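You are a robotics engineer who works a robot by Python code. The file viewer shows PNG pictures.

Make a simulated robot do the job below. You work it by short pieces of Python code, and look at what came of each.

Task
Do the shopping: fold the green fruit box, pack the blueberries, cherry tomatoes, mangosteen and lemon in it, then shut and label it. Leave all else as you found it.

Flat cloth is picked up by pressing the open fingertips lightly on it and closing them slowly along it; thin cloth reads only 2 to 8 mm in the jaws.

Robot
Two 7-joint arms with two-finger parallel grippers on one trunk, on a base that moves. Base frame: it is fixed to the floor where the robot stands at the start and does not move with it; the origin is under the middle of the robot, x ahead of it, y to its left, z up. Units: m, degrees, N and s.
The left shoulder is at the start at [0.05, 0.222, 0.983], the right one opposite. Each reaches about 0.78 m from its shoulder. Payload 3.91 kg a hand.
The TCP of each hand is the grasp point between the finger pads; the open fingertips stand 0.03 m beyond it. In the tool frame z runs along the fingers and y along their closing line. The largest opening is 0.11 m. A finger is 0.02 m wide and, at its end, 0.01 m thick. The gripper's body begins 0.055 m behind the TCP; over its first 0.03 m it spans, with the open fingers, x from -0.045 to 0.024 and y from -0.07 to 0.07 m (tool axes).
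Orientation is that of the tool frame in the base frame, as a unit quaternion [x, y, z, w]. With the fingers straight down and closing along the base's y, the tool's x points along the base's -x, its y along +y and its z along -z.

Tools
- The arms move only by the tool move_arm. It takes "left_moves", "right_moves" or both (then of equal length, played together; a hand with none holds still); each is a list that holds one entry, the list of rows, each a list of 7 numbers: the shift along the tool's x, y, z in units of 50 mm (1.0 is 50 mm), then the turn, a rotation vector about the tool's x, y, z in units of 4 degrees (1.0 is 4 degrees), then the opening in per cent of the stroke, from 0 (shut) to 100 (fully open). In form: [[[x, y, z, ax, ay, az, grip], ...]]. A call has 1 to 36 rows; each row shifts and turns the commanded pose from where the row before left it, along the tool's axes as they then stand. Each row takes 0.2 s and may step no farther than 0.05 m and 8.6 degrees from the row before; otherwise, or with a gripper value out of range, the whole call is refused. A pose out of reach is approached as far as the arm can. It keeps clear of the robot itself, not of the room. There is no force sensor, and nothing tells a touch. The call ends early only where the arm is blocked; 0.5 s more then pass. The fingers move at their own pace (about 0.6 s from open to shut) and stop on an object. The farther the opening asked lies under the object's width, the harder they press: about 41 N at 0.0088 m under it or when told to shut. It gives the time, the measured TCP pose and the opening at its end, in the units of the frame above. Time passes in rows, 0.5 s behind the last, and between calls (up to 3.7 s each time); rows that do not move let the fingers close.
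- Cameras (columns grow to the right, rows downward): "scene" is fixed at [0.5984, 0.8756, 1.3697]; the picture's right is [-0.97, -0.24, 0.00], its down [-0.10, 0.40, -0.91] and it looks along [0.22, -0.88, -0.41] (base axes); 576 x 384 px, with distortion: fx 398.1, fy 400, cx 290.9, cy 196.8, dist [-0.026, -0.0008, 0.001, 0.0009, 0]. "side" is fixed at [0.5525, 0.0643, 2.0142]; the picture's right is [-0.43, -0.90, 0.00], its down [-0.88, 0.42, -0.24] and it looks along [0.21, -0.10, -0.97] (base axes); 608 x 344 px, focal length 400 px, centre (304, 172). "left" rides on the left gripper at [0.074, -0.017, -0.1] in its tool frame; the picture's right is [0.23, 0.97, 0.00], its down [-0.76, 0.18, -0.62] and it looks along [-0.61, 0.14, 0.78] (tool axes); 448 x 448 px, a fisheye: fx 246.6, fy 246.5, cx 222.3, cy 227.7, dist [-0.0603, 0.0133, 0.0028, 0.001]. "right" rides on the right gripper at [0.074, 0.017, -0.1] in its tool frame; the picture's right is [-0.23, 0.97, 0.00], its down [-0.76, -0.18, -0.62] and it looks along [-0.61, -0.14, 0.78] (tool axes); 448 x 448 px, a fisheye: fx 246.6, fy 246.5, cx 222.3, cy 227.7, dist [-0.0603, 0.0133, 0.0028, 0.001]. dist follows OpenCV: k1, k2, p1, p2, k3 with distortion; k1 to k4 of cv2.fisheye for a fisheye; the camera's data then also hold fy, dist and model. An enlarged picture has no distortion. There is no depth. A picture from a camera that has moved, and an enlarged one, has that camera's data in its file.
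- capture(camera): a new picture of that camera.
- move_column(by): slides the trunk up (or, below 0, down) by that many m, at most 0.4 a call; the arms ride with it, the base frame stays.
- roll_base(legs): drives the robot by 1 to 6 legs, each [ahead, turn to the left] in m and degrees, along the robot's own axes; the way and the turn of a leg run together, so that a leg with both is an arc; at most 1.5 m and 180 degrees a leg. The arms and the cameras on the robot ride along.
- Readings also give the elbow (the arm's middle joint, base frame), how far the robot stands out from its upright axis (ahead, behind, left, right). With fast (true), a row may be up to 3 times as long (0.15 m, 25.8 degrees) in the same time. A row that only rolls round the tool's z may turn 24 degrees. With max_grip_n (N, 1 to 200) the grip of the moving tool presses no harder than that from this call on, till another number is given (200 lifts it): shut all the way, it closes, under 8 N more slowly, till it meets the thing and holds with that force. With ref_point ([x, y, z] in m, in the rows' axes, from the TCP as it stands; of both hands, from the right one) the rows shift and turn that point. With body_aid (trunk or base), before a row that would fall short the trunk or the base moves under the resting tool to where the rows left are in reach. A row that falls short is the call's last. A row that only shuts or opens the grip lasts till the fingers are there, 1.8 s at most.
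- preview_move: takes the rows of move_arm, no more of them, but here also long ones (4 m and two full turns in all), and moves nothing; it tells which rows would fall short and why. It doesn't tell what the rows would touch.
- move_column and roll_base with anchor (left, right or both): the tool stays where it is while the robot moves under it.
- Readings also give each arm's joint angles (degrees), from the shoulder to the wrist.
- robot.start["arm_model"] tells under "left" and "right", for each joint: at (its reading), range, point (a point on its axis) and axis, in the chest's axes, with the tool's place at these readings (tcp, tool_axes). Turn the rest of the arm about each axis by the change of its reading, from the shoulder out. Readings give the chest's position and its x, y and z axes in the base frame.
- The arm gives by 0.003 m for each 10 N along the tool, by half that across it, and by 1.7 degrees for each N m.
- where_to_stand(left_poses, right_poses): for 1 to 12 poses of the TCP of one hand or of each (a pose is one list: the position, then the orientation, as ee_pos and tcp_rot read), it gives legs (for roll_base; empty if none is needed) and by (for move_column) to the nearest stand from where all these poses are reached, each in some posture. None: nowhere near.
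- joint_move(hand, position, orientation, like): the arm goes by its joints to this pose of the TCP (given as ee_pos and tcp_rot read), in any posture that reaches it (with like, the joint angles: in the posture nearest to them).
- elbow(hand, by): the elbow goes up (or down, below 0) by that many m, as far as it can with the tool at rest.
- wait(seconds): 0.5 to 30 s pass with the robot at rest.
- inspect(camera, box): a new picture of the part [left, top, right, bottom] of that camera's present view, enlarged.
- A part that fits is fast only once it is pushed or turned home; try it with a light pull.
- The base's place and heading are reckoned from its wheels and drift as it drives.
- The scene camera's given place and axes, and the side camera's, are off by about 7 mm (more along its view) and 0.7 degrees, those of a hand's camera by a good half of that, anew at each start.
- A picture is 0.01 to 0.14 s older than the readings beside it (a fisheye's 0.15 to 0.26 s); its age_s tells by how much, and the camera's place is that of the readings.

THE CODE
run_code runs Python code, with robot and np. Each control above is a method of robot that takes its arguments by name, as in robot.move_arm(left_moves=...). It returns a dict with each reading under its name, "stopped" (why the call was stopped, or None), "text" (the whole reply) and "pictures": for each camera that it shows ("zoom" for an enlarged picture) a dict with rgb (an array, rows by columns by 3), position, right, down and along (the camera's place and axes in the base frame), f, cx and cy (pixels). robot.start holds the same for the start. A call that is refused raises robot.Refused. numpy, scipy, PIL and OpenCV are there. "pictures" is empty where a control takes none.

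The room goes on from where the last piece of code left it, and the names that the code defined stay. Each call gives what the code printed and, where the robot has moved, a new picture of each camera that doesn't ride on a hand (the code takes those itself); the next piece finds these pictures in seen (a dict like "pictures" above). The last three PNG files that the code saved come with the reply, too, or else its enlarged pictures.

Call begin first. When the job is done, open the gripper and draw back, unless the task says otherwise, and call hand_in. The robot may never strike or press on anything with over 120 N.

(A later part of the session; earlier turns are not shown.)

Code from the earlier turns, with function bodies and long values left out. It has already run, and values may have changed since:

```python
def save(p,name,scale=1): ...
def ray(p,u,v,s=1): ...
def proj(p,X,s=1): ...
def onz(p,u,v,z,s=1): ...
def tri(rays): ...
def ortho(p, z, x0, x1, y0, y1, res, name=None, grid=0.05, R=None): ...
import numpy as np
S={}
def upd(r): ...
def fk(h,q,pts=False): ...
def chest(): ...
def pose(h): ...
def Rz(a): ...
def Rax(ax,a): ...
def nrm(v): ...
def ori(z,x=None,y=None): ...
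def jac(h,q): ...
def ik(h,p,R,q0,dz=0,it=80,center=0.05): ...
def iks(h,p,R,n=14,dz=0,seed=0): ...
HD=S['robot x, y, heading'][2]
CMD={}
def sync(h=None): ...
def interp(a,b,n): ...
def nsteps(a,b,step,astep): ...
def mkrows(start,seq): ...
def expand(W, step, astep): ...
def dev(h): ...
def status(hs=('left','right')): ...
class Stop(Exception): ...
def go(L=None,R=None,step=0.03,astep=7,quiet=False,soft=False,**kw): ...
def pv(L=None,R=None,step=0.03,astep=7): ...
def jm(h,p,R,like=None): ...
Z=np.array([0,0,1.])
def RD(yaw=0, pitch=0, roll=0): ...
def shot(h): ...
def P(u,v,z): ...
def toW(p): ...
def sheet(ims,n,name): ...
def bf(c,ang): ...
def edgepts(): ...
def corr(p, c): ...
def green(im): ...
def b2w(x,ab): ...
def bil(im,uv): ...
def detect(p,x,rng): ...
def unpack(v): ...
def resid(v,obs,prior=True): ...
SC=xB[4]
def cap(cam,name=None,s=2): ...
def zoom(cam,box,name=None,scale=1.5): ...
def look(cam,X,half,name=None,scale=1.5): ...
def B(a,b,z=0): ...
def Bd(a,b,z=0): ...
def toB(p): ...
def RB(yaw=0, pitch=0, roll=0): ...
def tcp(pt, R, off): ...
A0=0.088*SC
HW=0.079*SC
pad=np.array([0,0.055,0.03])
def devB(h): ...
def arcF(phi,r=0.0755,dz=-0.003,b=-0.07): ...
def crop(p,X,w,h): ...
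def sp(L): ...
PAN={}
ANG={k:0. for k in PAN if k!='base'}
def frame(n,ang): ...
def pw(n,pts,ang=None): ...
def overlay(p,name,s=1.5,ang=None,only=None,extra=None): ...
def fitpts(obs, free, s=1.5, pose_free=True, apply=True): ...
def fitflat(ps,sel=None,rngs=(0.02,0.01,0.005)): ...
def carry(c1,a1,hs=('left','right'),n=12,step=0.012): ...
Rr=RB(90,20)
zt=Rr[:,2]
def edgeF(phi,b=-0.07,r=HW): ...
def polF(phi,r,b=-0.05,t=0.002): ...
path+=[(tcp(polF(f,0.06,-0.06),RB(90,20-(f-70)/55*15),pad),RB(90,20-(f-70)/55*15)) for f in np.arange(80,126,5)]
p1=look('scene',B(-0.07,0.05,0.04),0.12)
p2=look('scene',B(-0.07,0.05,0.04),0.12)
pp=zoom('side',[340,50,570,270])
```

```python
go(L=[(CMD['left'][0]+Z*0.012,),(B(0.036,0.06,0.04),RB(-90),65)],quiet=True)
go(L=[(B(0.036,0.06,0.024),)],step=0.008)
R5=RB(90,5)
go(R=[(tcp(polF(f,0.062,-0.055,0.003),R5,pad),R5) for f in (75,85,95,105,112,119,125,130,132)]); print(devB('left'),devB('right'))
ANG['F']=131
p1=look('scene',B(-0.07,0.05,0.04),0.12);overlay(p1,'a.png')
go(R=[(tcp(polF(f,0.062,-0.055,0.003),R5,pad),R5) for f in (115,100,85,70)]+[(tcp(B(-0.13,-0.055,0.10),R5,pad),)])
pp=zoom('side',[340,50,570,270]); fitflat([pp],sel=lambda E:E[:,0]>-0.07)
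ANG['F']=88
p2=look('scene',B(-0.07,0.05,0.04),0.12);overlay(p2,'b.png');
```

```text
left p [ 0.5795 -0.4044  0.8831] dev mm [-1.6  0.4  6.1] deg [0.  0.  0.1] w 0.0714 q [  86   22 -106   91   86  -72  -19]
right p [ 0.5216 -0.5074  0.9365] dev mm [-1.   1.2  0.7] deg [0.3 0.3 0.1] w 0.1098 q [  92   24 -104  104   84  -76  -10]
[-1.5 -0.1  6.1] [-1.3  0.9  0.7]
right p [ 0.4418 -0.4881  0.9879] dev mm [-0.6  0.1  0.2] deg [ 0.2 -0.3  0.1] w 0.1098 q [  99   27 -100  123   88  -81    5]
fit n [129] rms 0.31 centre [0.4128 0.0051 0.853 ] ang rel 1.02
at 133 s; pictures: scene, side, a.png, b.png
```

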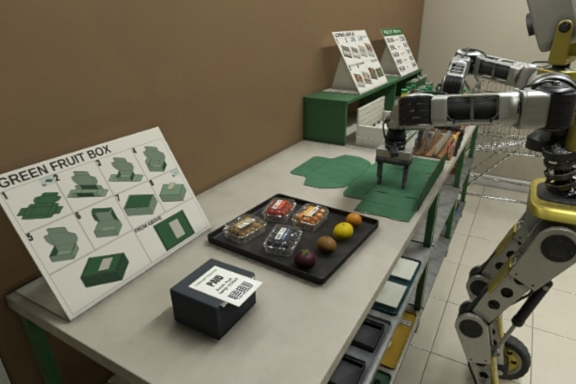

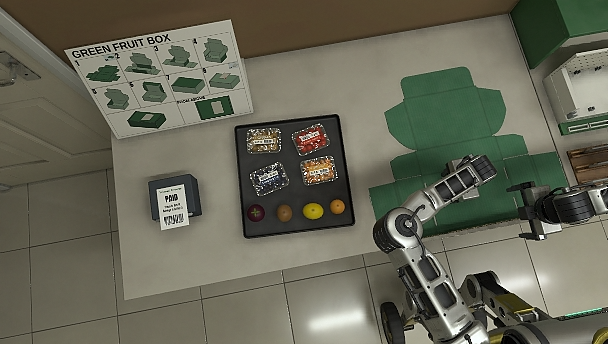

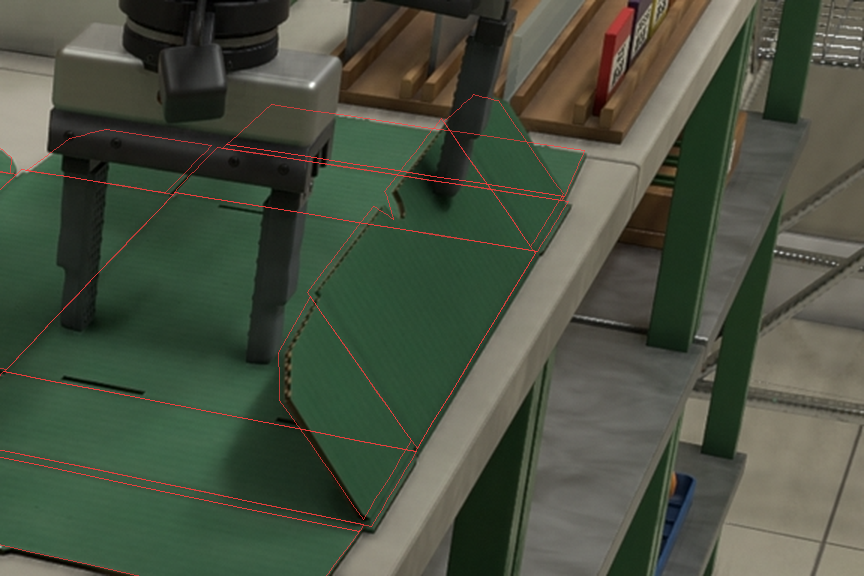

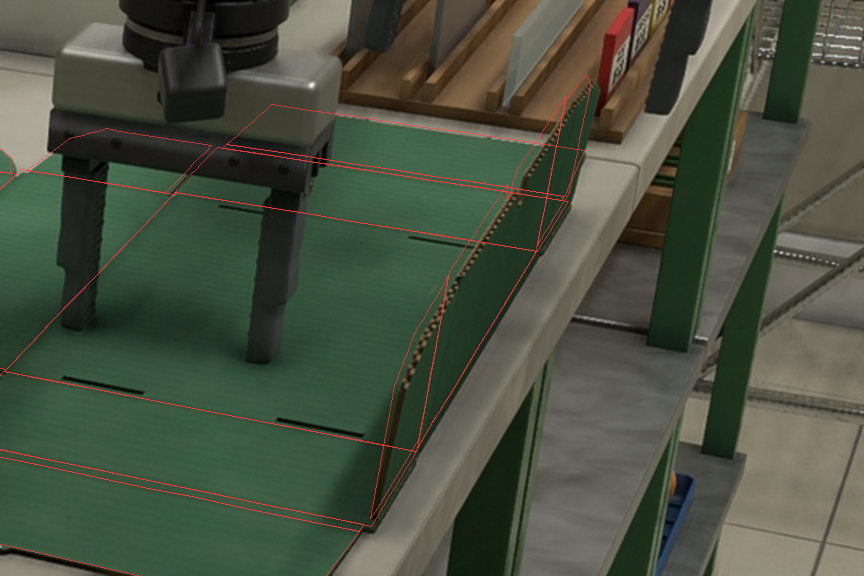

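```python
ANG['F']=85
go(R=[(B(0.036,-0.08,0.14),RB(90),65),(B(0.036,-0.08,0.04),)],quiet=True)
go(R=[(B(0.036,-0.08,0.025),)],step=0.008)
carry(P(0.362,0.015,0),HD,n=8)
pp=zoom('side',[340,60,570,280]); fitflat([pp],sel=lambda E:E[:,0]>-0.07)
def flapgrip(phi,lam,beta,tau=15,a=0.262,d=0.04,side=1,cam=1):
    n='WL' if side>0 else 'WR'
    ang=dict(ANG); ang.update({'K':phi,'lid':lam,n:beta})
    q=np.array([a,side*(0.1195*SC+d),-0.0015]); p=pw(n,[q,q+[1,0,0],q+[0,side,0]],ang); ea=p[1]-p[0]; eb=p[2]-p[0]
    z=-eb*np.cos(np.radians(tau))+ea*np.sin(np.radians(tau))
    return p[0],ori(z,x=ea*cam)
def track(h,path,q0,dz=0,show=True):
    q=np.array(q0,float);out=[]
    for p,R in path:
        q,e,m,Pj=ik(h,p,R,q,dz,it=40); out.append((q,e,m))
        if show: print(np.round(q).astype(int),'err',round(e,4),'marg',round(m),'wrist',np.round(toW(Pj[5]),3),'elbow',np.round(toW(Pj[3]),3))
    return out
seq=[(0,0,60),(22,0,60),(45,0,55),(68,0,48),(90,0,40),(110,-15,35),(130,-30,30)]
for cam in(1,-1):
    path=[flapgrip(*s,cam=cam) for s in seq]
    for q,m,e in iks('left',*path[0])[:2]: print('cam',cam); track('left',path,q)
```

```text
right p [ 0.5467 -0.5395  0.8825] dev mm [0.2 1.  4.5] deg [ 0.1 -0.1  0.2] w 0.0717 q [  85   24 -106   91   85  -73  -22]
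left p [ 0.538  -0.3845  0.8831] dev mm [ 2.4 -1.8  6.1] deg [-0.2 -0.1 -0.1] w 0.0713 q [  87   26 -108  104   83  -72  -11]
right p [ 0.5008 -0.5194  0.8831] dev mm [ 2.2 -1.6  5.1] deg [-0.2 -0.1  0.2] w 0.0707 q [  87   25 -108  103   83  -72  -11]
fit n [116] rms 0.19 centre [0.3666 0.0143 0.853 ] ang rel -0.06
cam 1
[ 66  26 -69  52 -89  60  19] err 0.0 marg 49 wrist [0.58  0.245 1.046] elbow [0.309 0.338 1.081]
[  64   43  -71   85 -106   42   37] err 0.0 marg 58 wrist [0.498 0.245 1.079] elbow [0.264 0.413 1.09 ]
[  47   54  -58  107 -132   27   46] err 0.0 marg 32 wrist [0.414 0.261 1.071] elbow [0.199 0.454 1.064]
[  17   55  -34  118 -137    7   27] err 0.0 marg 26 wrist [0.348 0.283 1.032] elbow [0.122 0.462 1.019]
[  18   66  -50  117 -134  -30    9] err 0.0 marg 27 wrist [0.311 0.304 0.979] elbow [0.106 0.49  1.062]
[  24   71  -63  117 -137  -41    8] err 0.0 marg 27 wrist [0.296 0.316 0.963] elbow [0.108 0.499 1.084]
[  28   72  -72  114 -144  -50    7] err 0.0 marg 20 wrist [0.286 0.326 0.941] elbow [0.11  0.501 1.09 ]
cam 1
[ 76  28 -93  52 -69  51  17] err 0.0 marg 50 wrist [0.58  0.245 1.046] elbow [0.319 0.344 1.119]
[ 79  44 -94  85 -98  31  41] err 0.0 marg 53 wrist [0.498 0.245 1.079] elbow [0.276 0.418 1.141]
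[  56   57  -70  107 -137   22   56] err 0.0 marg 27 wrist [0.414 0.261 1.071] elbow [0.207 0.462 1.091]
[  18   56  -34  118 -140    6   30] err 0.0 marg 24 wrist [0.348 0.283 1.032] elbow [0.123 0.463 1.02 ]
[  16   66  -49  117 -135  -29   10] err 0.0 marg 27 wrist [0.311 0.304 0.979] elbow [0.104 0.489 1.059]
[  23   71  -62  117 -138  -41    8] err 0.0 marg 26 wrist [0.296 0.316 0.963] elbow [0.107 0.499 1.083]
[  27   72  -71  114 -144  -50    7] err 0.0 marg 20 wrist [0.286 0.326 0.941] elbow [0.11  0.501 1.089]
cam -1
[ 64  25 -62  52  85 -63  19] err 0.0 marg 48 wrist [0.58  0.245 1.046] elbow [0.306 0.333 1.069]
[ 57  41 -60  85  69 -48  34] err 0.0 marg 59 wrist [0.498 0.245 1.079] elbow [0.258 0.404 1.063]
[ 44  52 -53 107  49 -29  42] err 0.0 marg 37 wrist [0.414 0.261 1.071] elbow [0.196 0.45  1.053]
[ 19  57 -37 118  26  -5  45] err 0.0 marg 26 wrist [0.348 0.283 1.032] elbow [0.126 0.467 1.028]
[  1  56 -27 117  15  23  35] err 0.0 marg 27 wrist [0.311 0.304 0.979] elbow [0.074 0.466 1.012]
[ -3  59 -28 117  14  33  31] err 0.0 marg 27 wrist [0.296 0.316 0.963] elbow [0.063 0.475 1.024]
[ -5  61 -30 114  12  43  28] err 0.0 marg 30 wrist [0.286 0.326 0.941] elbow [0.059 0.48  1.032]
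cam -1
[  65   26  -65   52  -92   61 -161] err 0.0 marg 11 wrist [0.58  0.245 1.046] elbow [0.307 0.336 1.075]
[  65   43  -72   85 -106   41 -143] err 0.0 marg 29 wrist [0.498 0.245 1.079] elbow [0.264 0.413 1.092]
[  54   56  -66  107 -136   23 -127] err 0.0 marg 28 wrist [0.414 0.261 1.071] elbow [0.205 0.46  1.084]
[  19   57  -37  118 -151    5 -138] err 0.0 marg 13 wrist [0.348 0.283 1.032] elbow [0.125 0.467 1.027]
[   5   60  -33  117 -153  -24 -155] err 0.0 marg 11 wrist [0.311 0.304 0.979] elbow [0.084 0.476 1.028]
[   5   65  -39  117 -152  -36 -160] err 0.0 marg 12 wrist [0.296 0.316 0.963] elbow [0.081 0.488 1.049]
[   7   67  -46  114 -156  -46 -163] err 0.0 marg 8 wrist [0.286 0.326 0.941] elbow [0.082 0.493 1.059]
at 138 s; pictures: scene, side, 190_zoom.png
```

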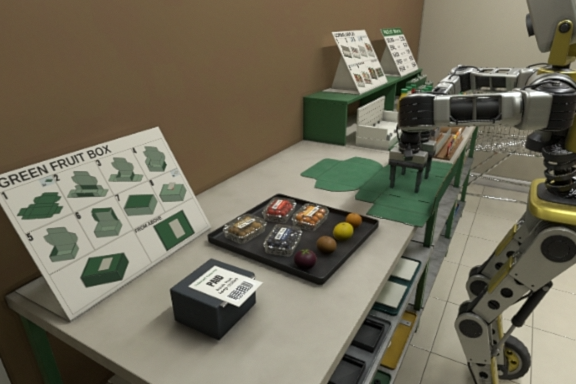

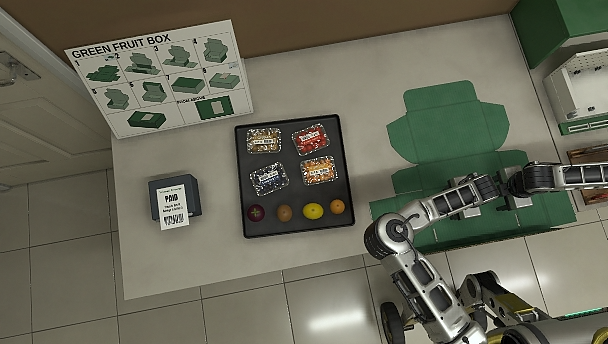

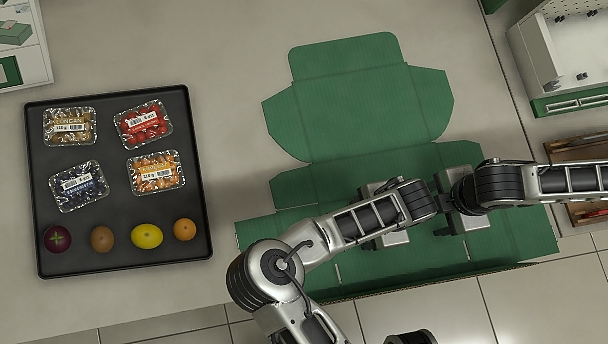

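```python
Rh=RB(90,25); tipc=np.array([0,0,0.03])
Rl=RB(0,2,-4); padL=np.array([0,0.04,0.03]); print(Rl.T@Bd(0,1))
BW=0.1195*SC; LW=0.070*SC
Lp=[(CMD['left'][0]+Z*0.03,),(tcp(B(0.12,0.19,0.06),Rl,padL),Rl,72.7),(tcp(B(0.25,0.196,0.04),Rl,padL),),(tcp(B(0.25,0.196,0.004),Rl,padL),)]
Rp=[(CMD['right'][0]+Z*0.03,),(tcp(B(0.12,-0.08,0.05),Rh,tipc),Rh,0),(tcp(B(0.235,-0.07,0.04),Rh,tipc),),(tcp(B(0.235,-0.07,0.012),Rh,tipc),)]
pv(L=Lp,R=Rp); go(L=Lp,R=Rp)
for z in (0.004,0.001,-0.002,-0.004):
    go(R=[(tcp(B(0.235,-0.07,z),Rh,tipc),)],quiet=True); print(z,devB('right'))
for z in (-0.001,-0.003,-0.004):
    go(L=[(tcp(B(0.25,0.193,z),Rl,padL),)],quiet=True); print(z,devB('left'))
overlay(look('scene',B(0.24,0.15,0.04),0.09),'a.png');overlay(cap('left'),'b.png');
```

```text
[ 0.      0.9976 -0.0698]
PV every row is in reach
left p [ 0.7716 -0.3449  0.8911] dev mm [0.4 1.5 1.4] deg [-0.  -0.2  0. ] w 0.0799 q [ 82  15 -99  40  97 -74  23]
right p [ 0.6849 -0.5599  0.8916] dev mm [-0.2 -0.5 -0.6] deg [0.2 0.  0. ] w 0.0 q [  86   14 -108   72   68  -59  -22]
0.004 [-0.1  0.2  0.4]
0.001 [-0.2  0.2  3. ]
-0.002 [-0.6 -0.6  5.4]
-0.004 [-0.6 -0.6  7.1]
-0.001 [-1.  -0.3  1. ]
-0.003 [-1.1  0.8  0.9]
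-0.004 [-1.   0.7  1.8]
at 148 s; pictures: scene, side, a.png, b.png
```

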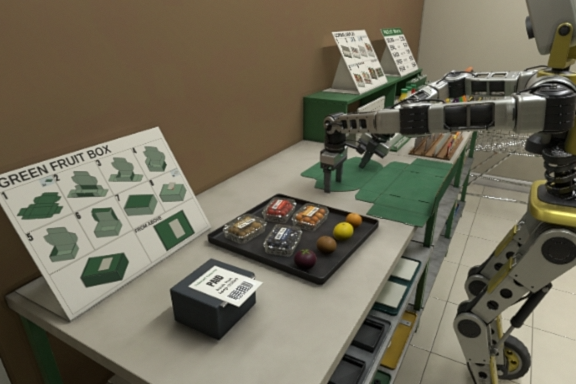

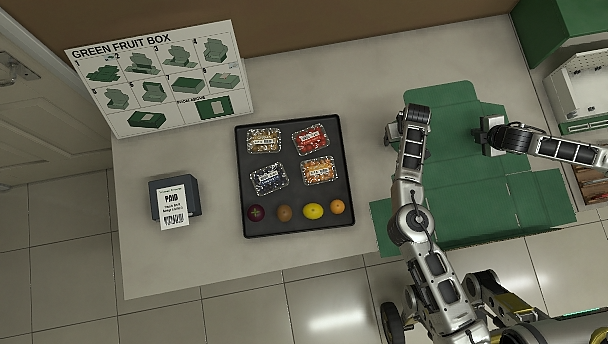

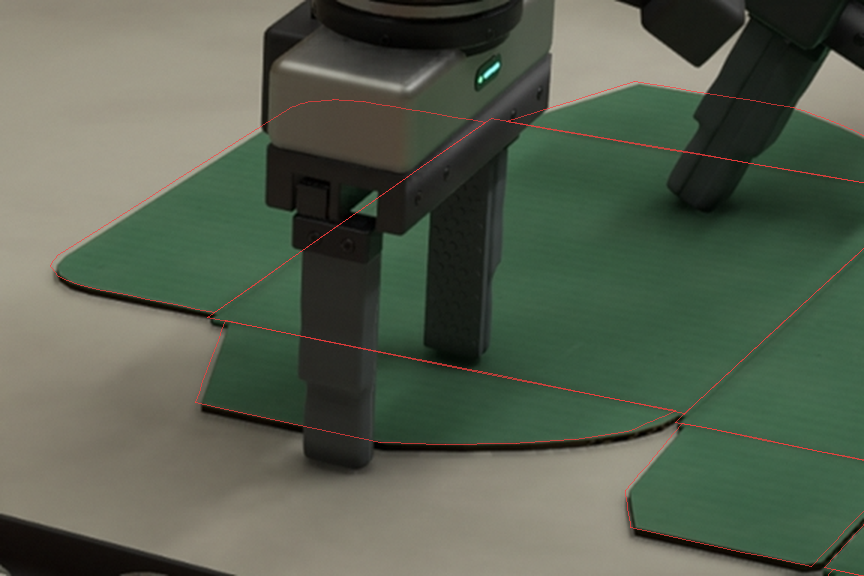

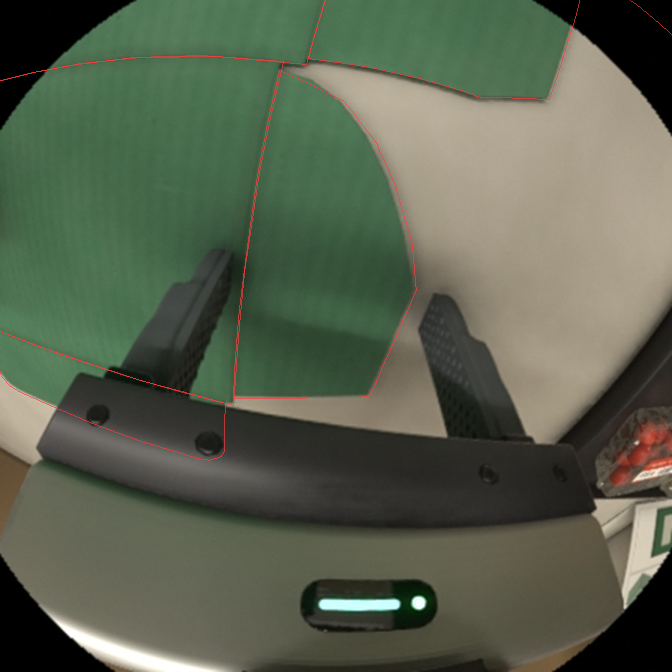

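```python
def arcW(f,r,a=0.252,dz=-0.0035):
    t=np.radians(f); return B(a,BW+r*np.cos(t),r*np.sin(t)+dz)
go(L=[(tcp(arcW(0,LW+0.001),Rl,padL),)],quiet=True);print(devB('left'))
go(L=[(tcp(arcW(0,LW-0.003),Rl,padL),)],quiet=True);print(devB('left'),devB('right'))
go(L=[(tcp(arcW(f,LW-0.0035-0.00008*f),Rl,padL),) for f in (5,11,18,25,32,40)]);print(devB('left'),devB('right'))
ANG['WL']=40
overlay(look('scene',B(0.24,0.15,0.04),0.09),'a.png');overlay(cap('left'),'b.png');
```

```text
[-1.   2.2  1.8]
[-1.   2.8  1.2] [-0.6 -0.5  7. ]
left p [ 0.7654 -0.3711  0.9221] dev mm [ 0.5  5.6 -0. ] deg [ 1.  -0.5  0.2] w 0.0807 q [ 86  12 -97  39  95 -78  27]
[-1.   5.6 -0. ] [-0.3 -0.9  7. ]
at 150 s; pictures: scene, side, a.png, b.png
```

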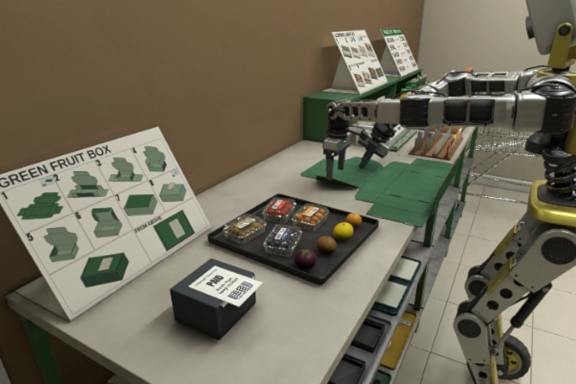

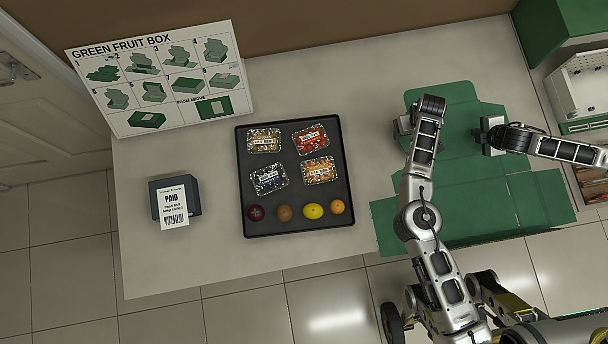

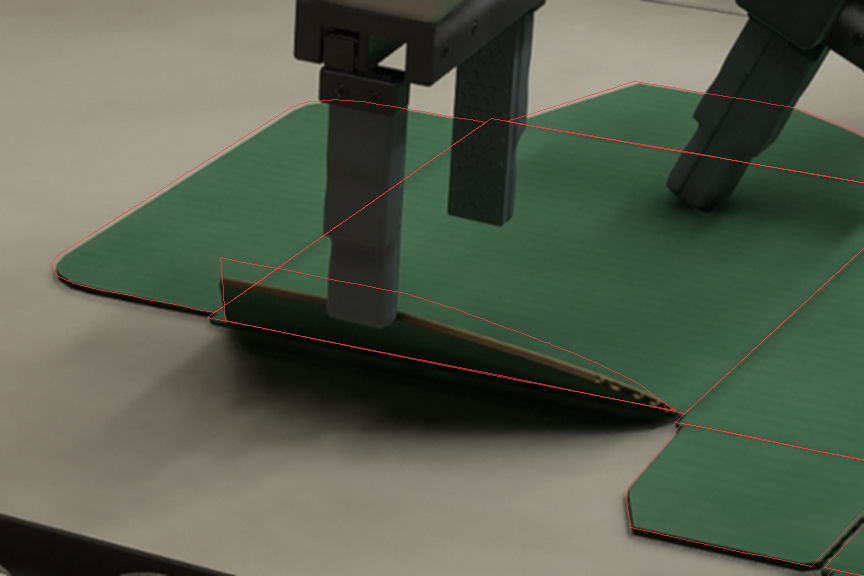

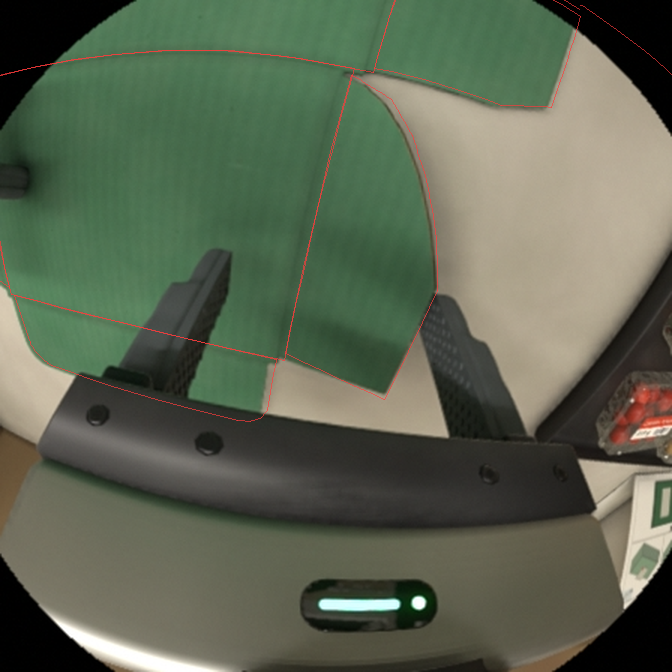

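```python
go(L=[(tcp(arcW(f,LW-d,dz=dz),Rl,padL),) for f,d,dz in ((46,.004,-.0035),(54,.004,-.0035),(62,.005,-.0035),(70,.008,-.003),(80,.012,-.002),(90,.014,0),(100,.014,0),(106,.014,0))]);print(devB('left'),devB('right'))
go(L=[(tcp(arcW(f,LW-0.014,dz=0),Rl,padL),) for f in (90,70)]+[(tcp(B(0.252,0.175,0.055),Rl,padL),),(tcp(B(0.24,0.175,0.085),Rl,padL),)])
ANG['WL']=66
p1=look('scene',B(0.24,0.15,0.04),0.09);overlay(p1,'a.png');p2=cap('left');overlay(p2,'b.png');
```

```text
left p [ 0.7464 -0.441   0.95  ] dev mm [-1.9 -3.8 11.6] deg [ 0.9 -0.6  0. ] w 0.079 q [ 87   1 -95  30  94 -82  29]
[-0.8 -4.2 11.6] [-0.5 -0.   6.7]
left p [ 0.7556 -0.3618  0.9715] dev mm [-0.3  2.2  0.8] deg [-0.2 -0.2  0.2] w 0.0794 q [ 91  18 -96  50  96 -82  31]
at 154 s; pictures: scene, side, a.png, b.png
```

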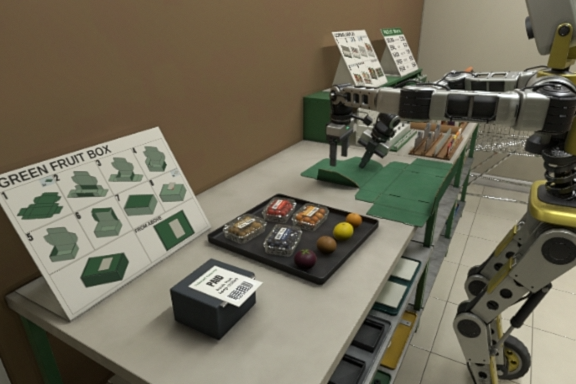

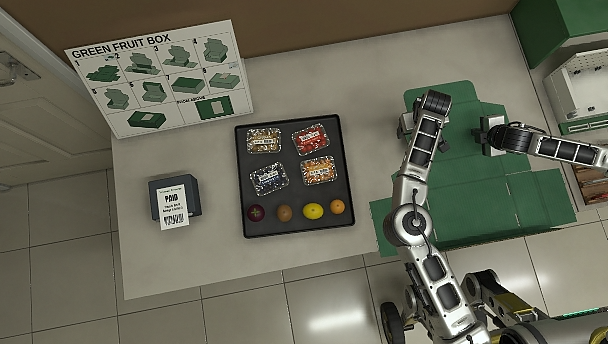

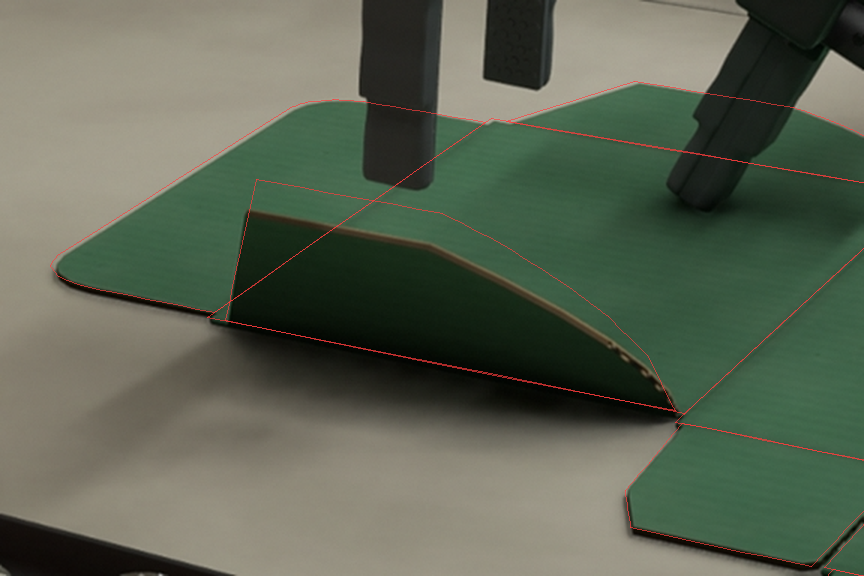

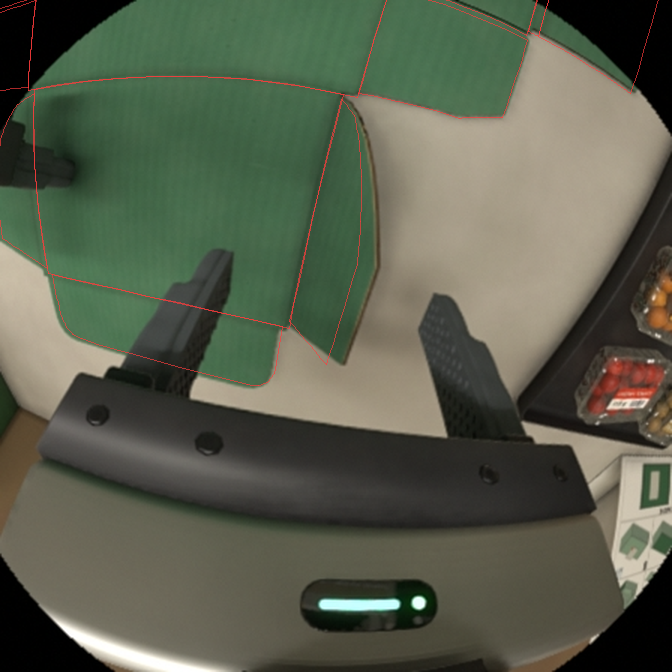

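```python
fitpts([(p1,'WL',(.309,.1895),(247,211)),(p1,'WL',(.243,.1895),(431,244))],['WL'],pose_free=False)
lib5=r'''
def boxpts(x0,x1,y0,y1,z0,z1,d=0.008):
    g=[np.linspace(a,b,max(2,int(np.ceil((b-a)/d))+1)) for a,b in((x0,x1),(y0,y1),(z0,z1))]
    Q=np.stack(np.meshgrid(*g,indexing='ij'),-1); m=np.zeros(Q.shape[:3],bool); m[[0,-1]]=1;m[:,[0,-1]]=1;m[:,:,[0,-1]]=1
    return Q[m]
def sph(c,r,n=120):
    i=np.arange(n)+.5; ph=np.arccos(1-2*i/n); th=np.pi*(1+5**.5)*i
    return np.array(c)+r*np.c_[np.cos(th)*np.sin(ph),np.sin(th)*np.sin(ph),np.cos(ph)]
def handpts(h,w):
    f=[]
    for s in(1,-1):
        f+= [boxpts(-.01,.01,w/2,w/2+.01,0.003,.03,.005)*[1,s,1],boxpts(-.011,.011,w/2,w/2+.015,-.055,0.003,.006)*[1,s,1]]
    body=[boxpts(-.032,.022,-.062,.062,-.105,-.055),boxpts(-.047,-.03,-.02,.02,-.11,-.06)]+[boxpts(-.012,.012,w/2,w/2+.018,-.07,-.05)*[1,s,1] for s in(1,-1)]
    th=np.linspace(0,2*np.pi,24,endpoint=False)
    wr=[np.c_[.037*np.cos(th),.037*np.sin(th),np.full(24,z)] for z in np.arange(-.105,-.19,-.01)]+[sph([0,0,-.19],.045)]
    cam=[sph([.083,-.019 if h=='left' else .019,-.111],.022,60),np.c_[np.linspace(.035,.08,8),np.zeros(8),np.linspace(-.135,-.115,8)]]
    return {'fing':np.vstack(f),'body':np.vstack(body),'wrist':np.vstack(wr),'cam':np.vstack(cam)}
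def pdist(n,X,ang):
    R,t=frame(n,ang); q=(toB(X)-t)@R; poly=PAN[n][3][:,:2]; xy=q[:,:2]
    d=np.full(len(q),9.); ins=np.zeros(len(q),bool)
    for i in range(len(poly)):
        a,b=poly[i],poly[(i+1)%len(poly)]; e=b-a; s=np.clip((xy-a)@e/(e@e),0,1); d=np.minimum(d,np.linalg.norm(xy-a-s[:,None]*e,axis=1))
        if abs(e[1])>1e-9: ins^=((a[1]>xy[:,1])!=(b[1]>xy[:,1]))&(xy[:,0]<a[0]+(xy[:,1]-a[1])*e[0]/e[1])
    d[ins]=0; return np.hypot(d,q[:,2]+0.0015)-0.0015
def worldpts(h,p,R,w,elbow=None):
    H={k:v@R.T+p for k,v in handpts(h,w).items()}
    if elbow is not None:
        wr=p-0.19*R[:,2]; H['arm']=np.vstack([sph(wr+(elbow-wr)*t,0.045+0.012*t,50) for t in np.linspace(0.15,1,8)])
    return H
def clear(h,p,R,w,ang=None,elbow=None,thr=0.012,skip=()):
    ang=ang or ANG; out=[]
    for k,X in worldpts(h,p,R,w,elbow).items():
        on=toW(X)[:,0]>0.31
        if on.any() and X[on,2].min()-0.85<thr and (k,'table') not in skip: out.append('%s-table %.0f'%(k,1000*(X[on,2].min()-0.85)))
        for n in PAN:
            if (k,n) in skip: continue
            d=pdist(n,X,ang).min()
            if d<thr: out.append('%s-%s %.0f'%(k,n,d*1000))
    return out
from scipy.spatial import cKDTree
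def hh(l,r):
    A=worldpts('left',*l);Bq=worldpts('right',*r); best=(9,)
    for k,X in A.items():
        T=cKDTree(X)
        for k2,Y in Bq.items():
            d=T.query(Y)[0].min()
            if d<best[0]: best=(round(float(d),3),k,k2)
    return best
def A_(**k):
    a=dict(ANG); a.update(k); return a
'''
exec(lib5)
Rh=RB(0,0,25); hold=(tcp(B(-0.03,-0.10,-0.002),Rh,tipc),Rh)
seq=[(0,0,54),(22,0,54),(45,0,52),(68,-3,48),(90,-10,42),(110,-22,38),(130,-36,35)]
for tau in (15,5):
  for s in seq:
    p,R=flapgrip(*s,tau=tau,cam=-1); ang=A_(K=s[0],lid=s[1],WL=s[2])
    print(s,clear('left',p,R,0.003,ang,thr=0.02,skip=[('fing','WL')]),clear('right',*hold,0,ang,thr=0.02,skip=[('fing','base'),('fing','table')]))
print(track('right',[hold],S['right_joint angles'])[0][1])
```

```text
res [-6.  -3.3 -4.  -1.5]
centre [0.3666 0.0143 0.853 ] ang rel -0.06 {'WL': np.float64(55.5)}
(0, 0, 54) ['fing-table 2', 'fing-lid 8', 'body-WL 15'] ['fing-SR 14']
(22, 0, 54) ['fing-lid 8', 'body-WL 15'] ['fing-SR 14']
(45, 0, 52) ['fing-lid 8', 'body-WL 15'] ['fing-SR 14']
(68, -3, 48) ['fing-lid 8', 'body-WL 15'] ['fing-SR 14']
(90, -10, 42) ['fing-lid 8', 'body-WL 15'] ['fing-SR 14']
(110, -22, 38) ['fing-lid 8', 'body-WL 15'] ['fing-SR 14']
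(130, -36, 35) ['fing-lid 8', 'body-WL 15', 'cam-eFL 20'] ['fing-SR 14', 'body-lid 17', 'body-WR 14', 'wrist-WR 13']
(0, 0, 54) ['fing-table 3', 'fing-lid 9', 'body-WL 18'] ['fing-SR 14']
(22, 0, 54) ['fing-lid 9', 'body-WL 18'] ['fing-SR 14']
(45, 0, 52) ['fing-lid 9', 'body-WL 18'] ['fing-SR 14']
(68, -3, 48) ['fing-lid 9', 'body-WL 18'] ['fing-SR 14']
(90, -10, 42) ['fing-lid 8', 'body-WL 18'] ['fing-SR 14']
(110, -22, 38) ['fing-lid 8', 'body-WL 18'] ['fing-SR 14']
(130, -36, 35) ['fing-lid 8', 'body-WL 18', 'cam-eFL 14'] ['fing-SR 14', 'body-lid 17', 'body-WR 14', 'wrist-WR 13']
[ 65  52 -89 123  75 -59  70] err 0.0 marg 21 wrist [ 0.336 -0.179  1.05 ] elbow [ 0.233 -0.445  1.094]
5.513500421186206e-16
at 154 s; pictures: none, as the robot has not moved
```

```python
go(R=[(CMD['right'][0]+Z*0.05,),(hold[0]+Z*0.06,Rh),(hold[0]+Z*0.015,)],quiet=True)
go(R=[(hold[0]+Z*0.001,)],step=0.008)
fg=lambda phi,lam,beta: flapgrip(phi,lam,beta,tau=12,a=0.265,d=0.05,cam=-1)
p,R=fg(0,0,55.5)
go(L=[(p-R[:,2]*0.075,R,20)])
go(L=[(p-R[:,2]*0.035,R,20)],step=0.015)
overlay(look('scene',B(0.24,0.15,0.04),0.09),'a.png');overlay(cap('left'),'b.png');
```

```text
right p [ 0.4309 -0.5351  0.883 ] dev mm [ 0.4 -1.4  3.8] deg [ 0.2 -0.4 -0.1] w 0.0 q [ 75  53 -98 125  78 -55  71]
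left p [ 0.78   -0.3158  0.9529] dev mm [ 0.3  1.4 -0.9] deg [-0.1  0.1 -0. ] w 0.0217 q [ 78  37 -81  57 111 -65  16]
left p [ 0.7803 -0.34    0.9203] dev mm [-1.6  0.8 -1.3] deg [ 0.  -0.1  0. ] w 0.0217 q [ 76  32 -80  53 110 -62  15]
at 162 s; pictures: scene, side, a.png, b.png
```

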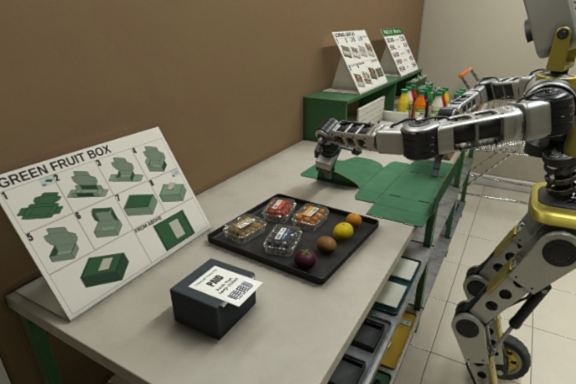

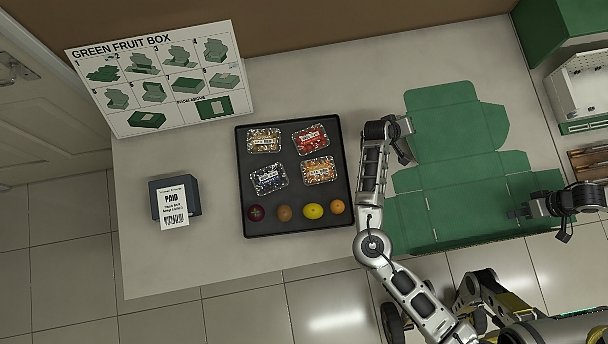

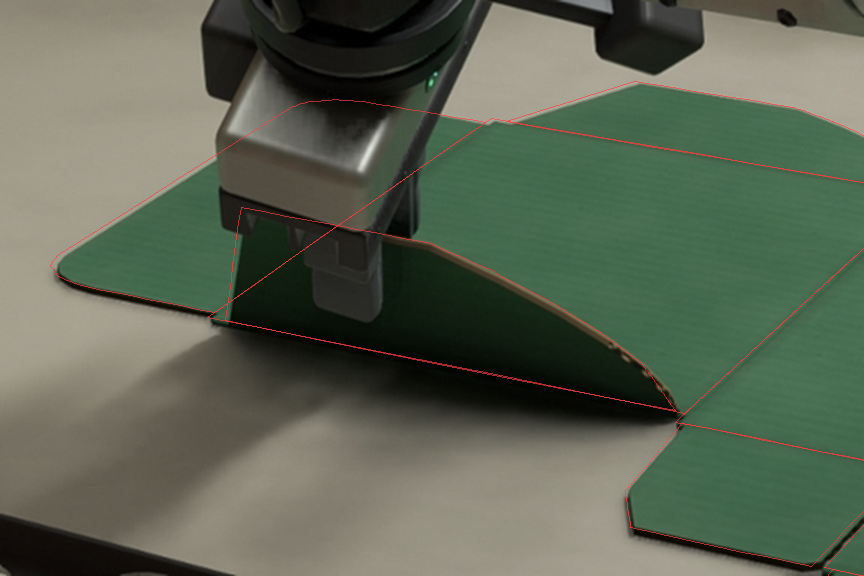

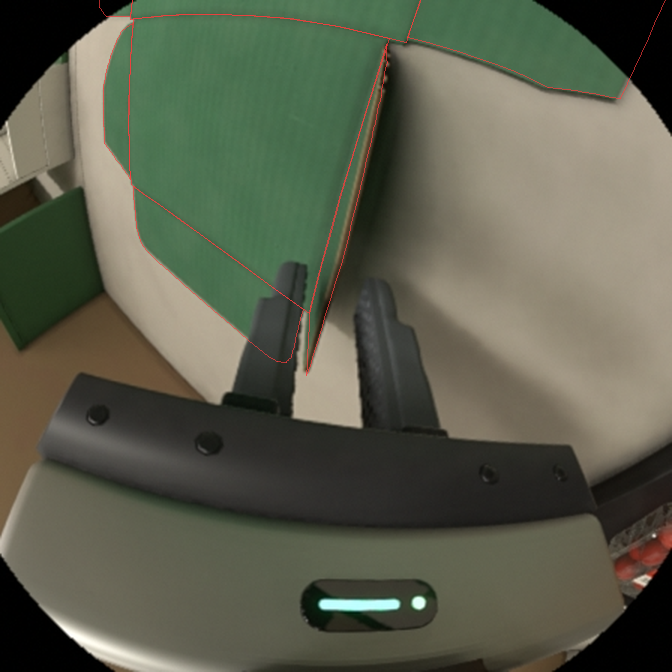

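```python
go(L=[(p-R[:,2]*0.012,R,18),(p,R,12)],step=0.012)
go(L=[(None,None,0),(None,None,0),(None,None,0)])
go(L=[fg(f,0,55.5-f*0.06) for f in np.arange(3,46,3)]); print(devB('left'),devB('right'))
ANG.update(K=45,WL=52.8)
overlay(look('scene',B(0.15,0.05,0.1),0.2),'a.png');
```

```text
left p [ 0.7824 -0.3606  0.8928] dev mm [-1.4  0.8 -0.6] deg [ 0.  -0.1  0. ] w 0.0137 q [ 74  27 -82  47 111 -59  12]
left p [ 0.7838 -0.3622  0.8941] dev mm [ 0.  -0.8  0.7] deg [-0.4 -0.  -0. ] w 0.002 q [ 74  27 -82  47 112 -59  12]
left p [ 0.7087 -0.3365  1.007 ] dev mm [1.4 2.  0.3] deg [ 0.3 -0.5  0.4] w 0.002 q [ 70  60 -82 107  58 -20  50]
[0.8 2.3 0.3] [-0.5  1.3  5.2]
at 168 s; pictures: scene, side, a.png
```

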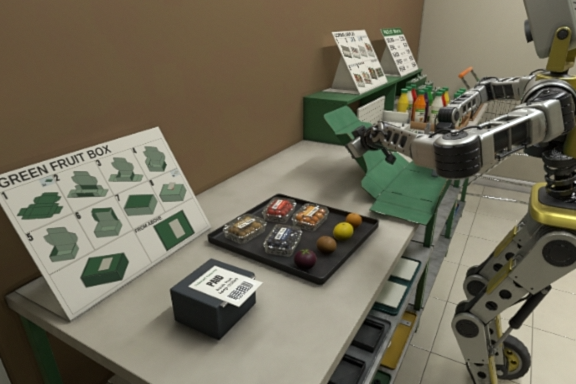

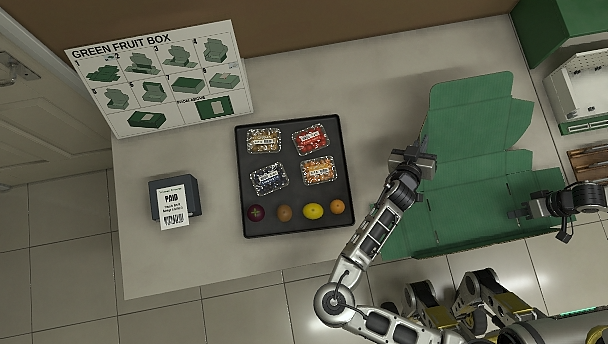

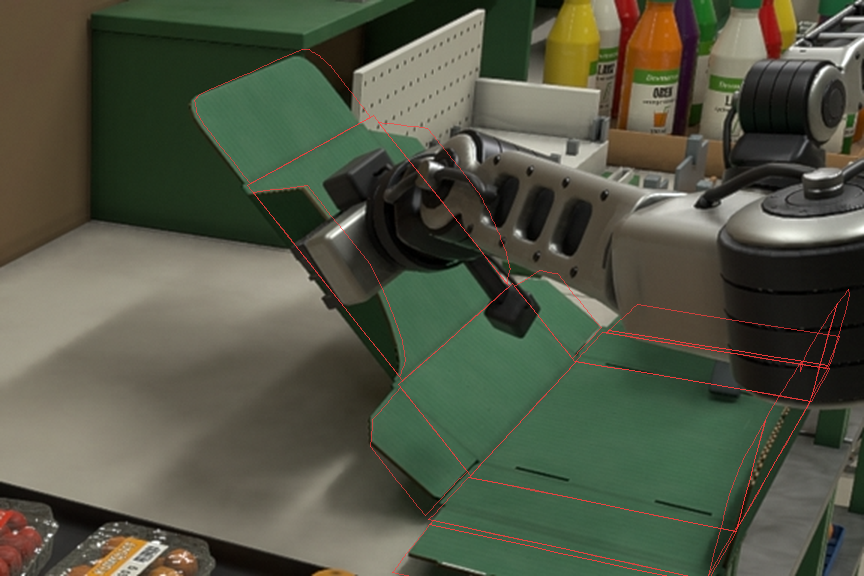

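```python
KS=np.array(seq,float)
def fgp(f): return (f,float(np.interp(f,KS[:,0],KS[:,1])),float(np.interp(f,[45,68,90,110,130],[52.8,48,43,39,36])))
path=[fg(*fgp(f)) for f in np.arange(48,91,3)]
pv(L=path); go(L=path); print(devB('left'),devB('right'))
ANG.update(dict(zip(('K','lid','WL'),fgp(90))))
overlay(look('scene',B(0.08,0.05,0.12),0.2),'a.png');overlay(cap('right'),'b.png');
```

```text
PV every row is in reach
left p [ 0.6005 -0.3013  1.0369] dev mm [1.2 1.1 1.2] deg [ 0.2 -0.7  0.4] w 0.0023 q [  3  62 -23 125   8   6  55]
[0.9 1.4 1.2] [-1.9 -0.2  4.1]
at 171 s; pictures: scene, side, a.png, b.png
```

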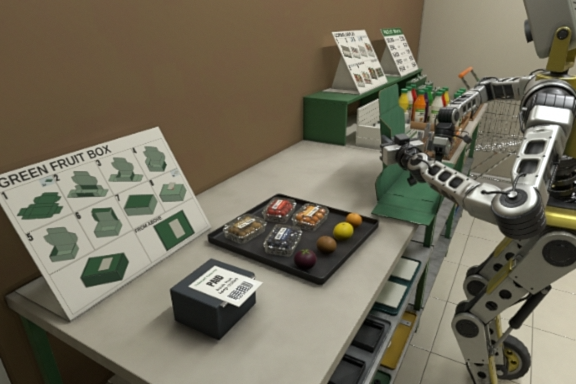

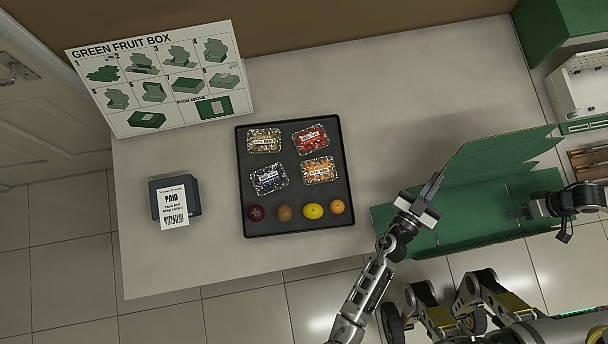

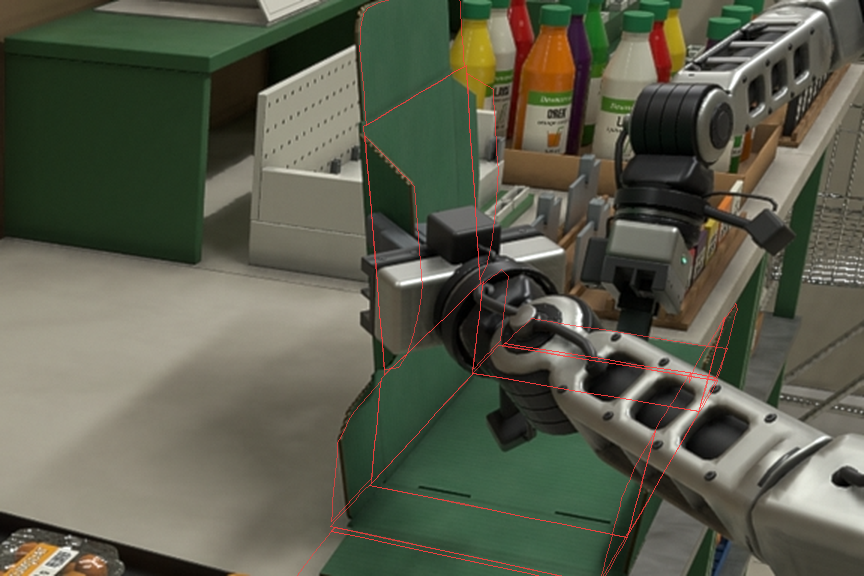

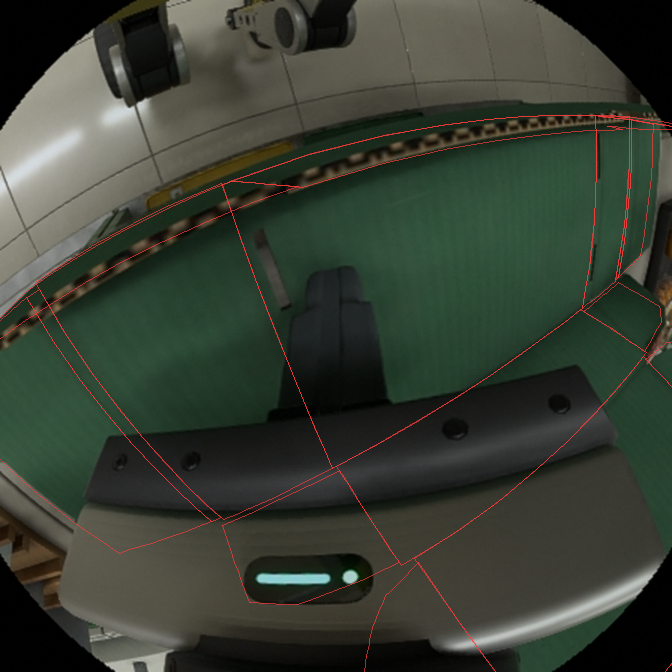

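```python
go(L=[fg(*fgp(f)) for f in np.arange(86,57,-4)])
ANG.update(dict(zip(('K','lid','WL'),fgp(58))))
go(R=[(CMD['right'][0]+Z*0.02,),(B(-0.035,-0.025,0.05),RB(0),100)],quiet=True)
go(R=[(B(-0.035,-0.025,0.024),)],step=0.01)
p1=look('scene',B(0.03,0.1,0.04),0.14);overlay(p1,'a.png');p2=cap('right');overlay(p2,'b.png');p3=zoom('side',[350,130,570,270]);overlay(p3,'c.png');
```

```text
left p [ 0.676  -0.3284  1.0224] dev mm [-0.3 -0.3 -1.1] deg [0.3 0.2 0.1] w 0.002 q [ 57  65 -71 116  32 -13  64]
right p [ 0.4506 -0.4483  0.882 ] dev mm [ 1.7 -0.4  5. ] deg [-0.  -0.2  0.1] w 0.1102 q [  82   18 -101  112   78  -80   96]
at 176 s; pictures: scene, side, a.png, b.png, c.png
```

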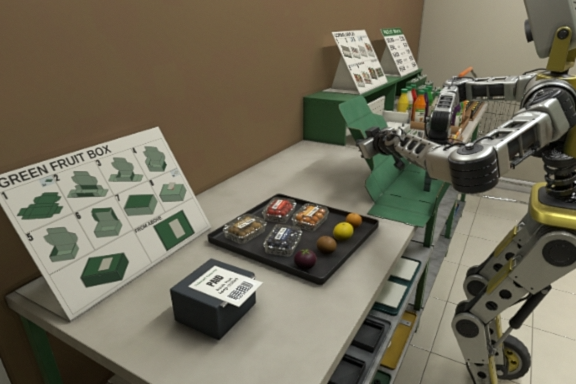

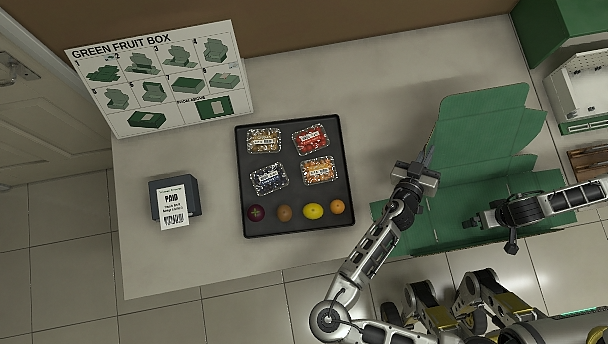

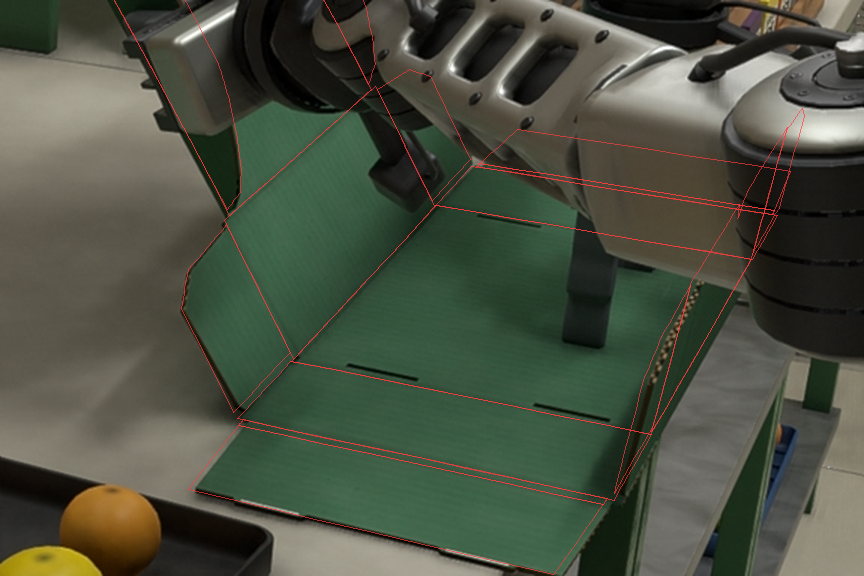

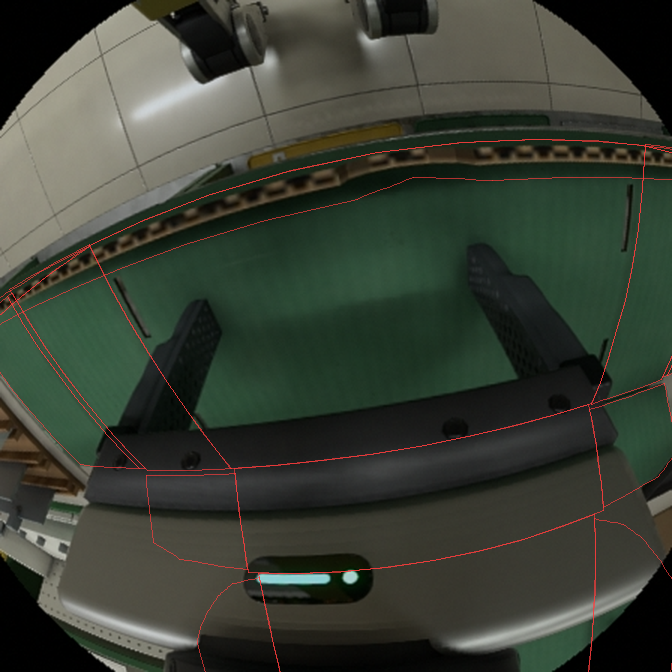

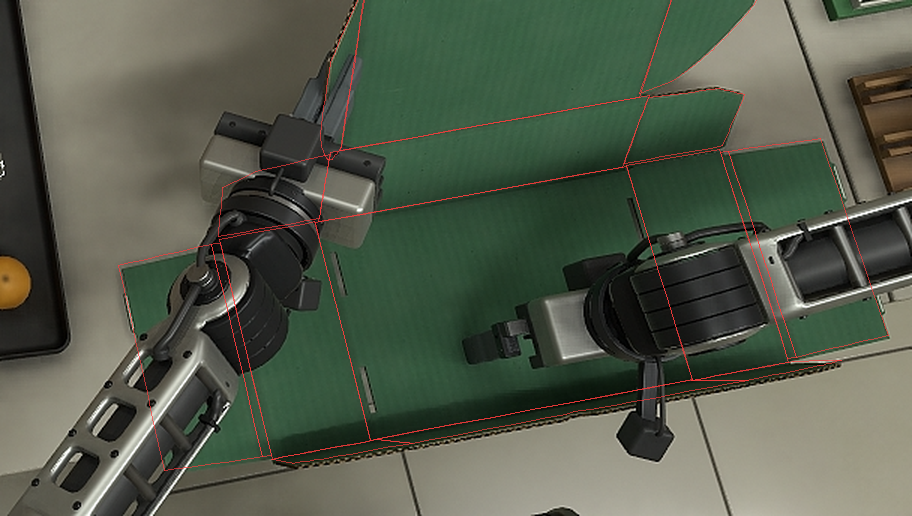

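```python
fs=list(np.arange(61,132,3.5))
path=[fg(*fgp(f)) for f in fs]
q=S['left_joint angles']
for f,(p,R) in list(zip(fs,path))[8::3]:
    q,e,m,Pj=ik('left',p,R,q,center=0); s=fgp(f); ang=A_(K=s[0],lid=s[1],WL=s[2])
    print(round(f),np.round(q),clear('left',p,R,.003,ang,Pj[3],thr=.02,skip=[('fing','WL'),('fing','lid'),('body','WL')]),clear('right',*CMD['right'],.11,ang,thr=.02,skip=[('fing','base'),('fing','table')]),hh((p,R,.003,Pj[3]),(*CMD['right'],.11,np.array(S['right_elbow']))))
pv(L=path); go(L=path); print(devB('left'),devB('right'))
ANG.update(dict(zip(('K','lid','WL'),fgp(fs[-1]))))
p1=look('scene',B(0.03,0.1,0.08),0.16);overlay(p1,'a.png');p3=zoom('side',[350,130,570,270]);overlay(p3,'c.png');
```

```text
89 [  3.  61. -23. 125.  -3.   5.  67.] [] [] (0.117, 'body', 'body')
100 [ -5.  59. -17. 126.  -5.  12.  63.] [] [] (0.119, 'body', 'body')
110 [-12.  57. -12. 125.  -7.  19.  59.] [] [] (0.109, 'fing', 'body')
120 [-17.  55.  -9. 125.  -8.  24.  55.] ['cam-eFL 18'] [] (0.1, 'fing', 'body')
131 [-21.  52.  -8. 124. -10.  30.  51.] ['cam-eFL 11'] ['body-lid 17', 'wrist-lid 12', 'wrist-T 14'] (0.094, 'fing', 'body')
PV every row is in reach
left p [ 0.5302 -0.2778  1.0142] dev mm [0.4 1.6 4.7] deg [-1.3 -2.2  0.9] w 0.0021 q [-21  52  -8 124  -6  31  46]
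[-0.1  1.7  4.7] [0.3 0.5 5.8]
at 181 s; pictures: scene, side, a.png, c.png
```

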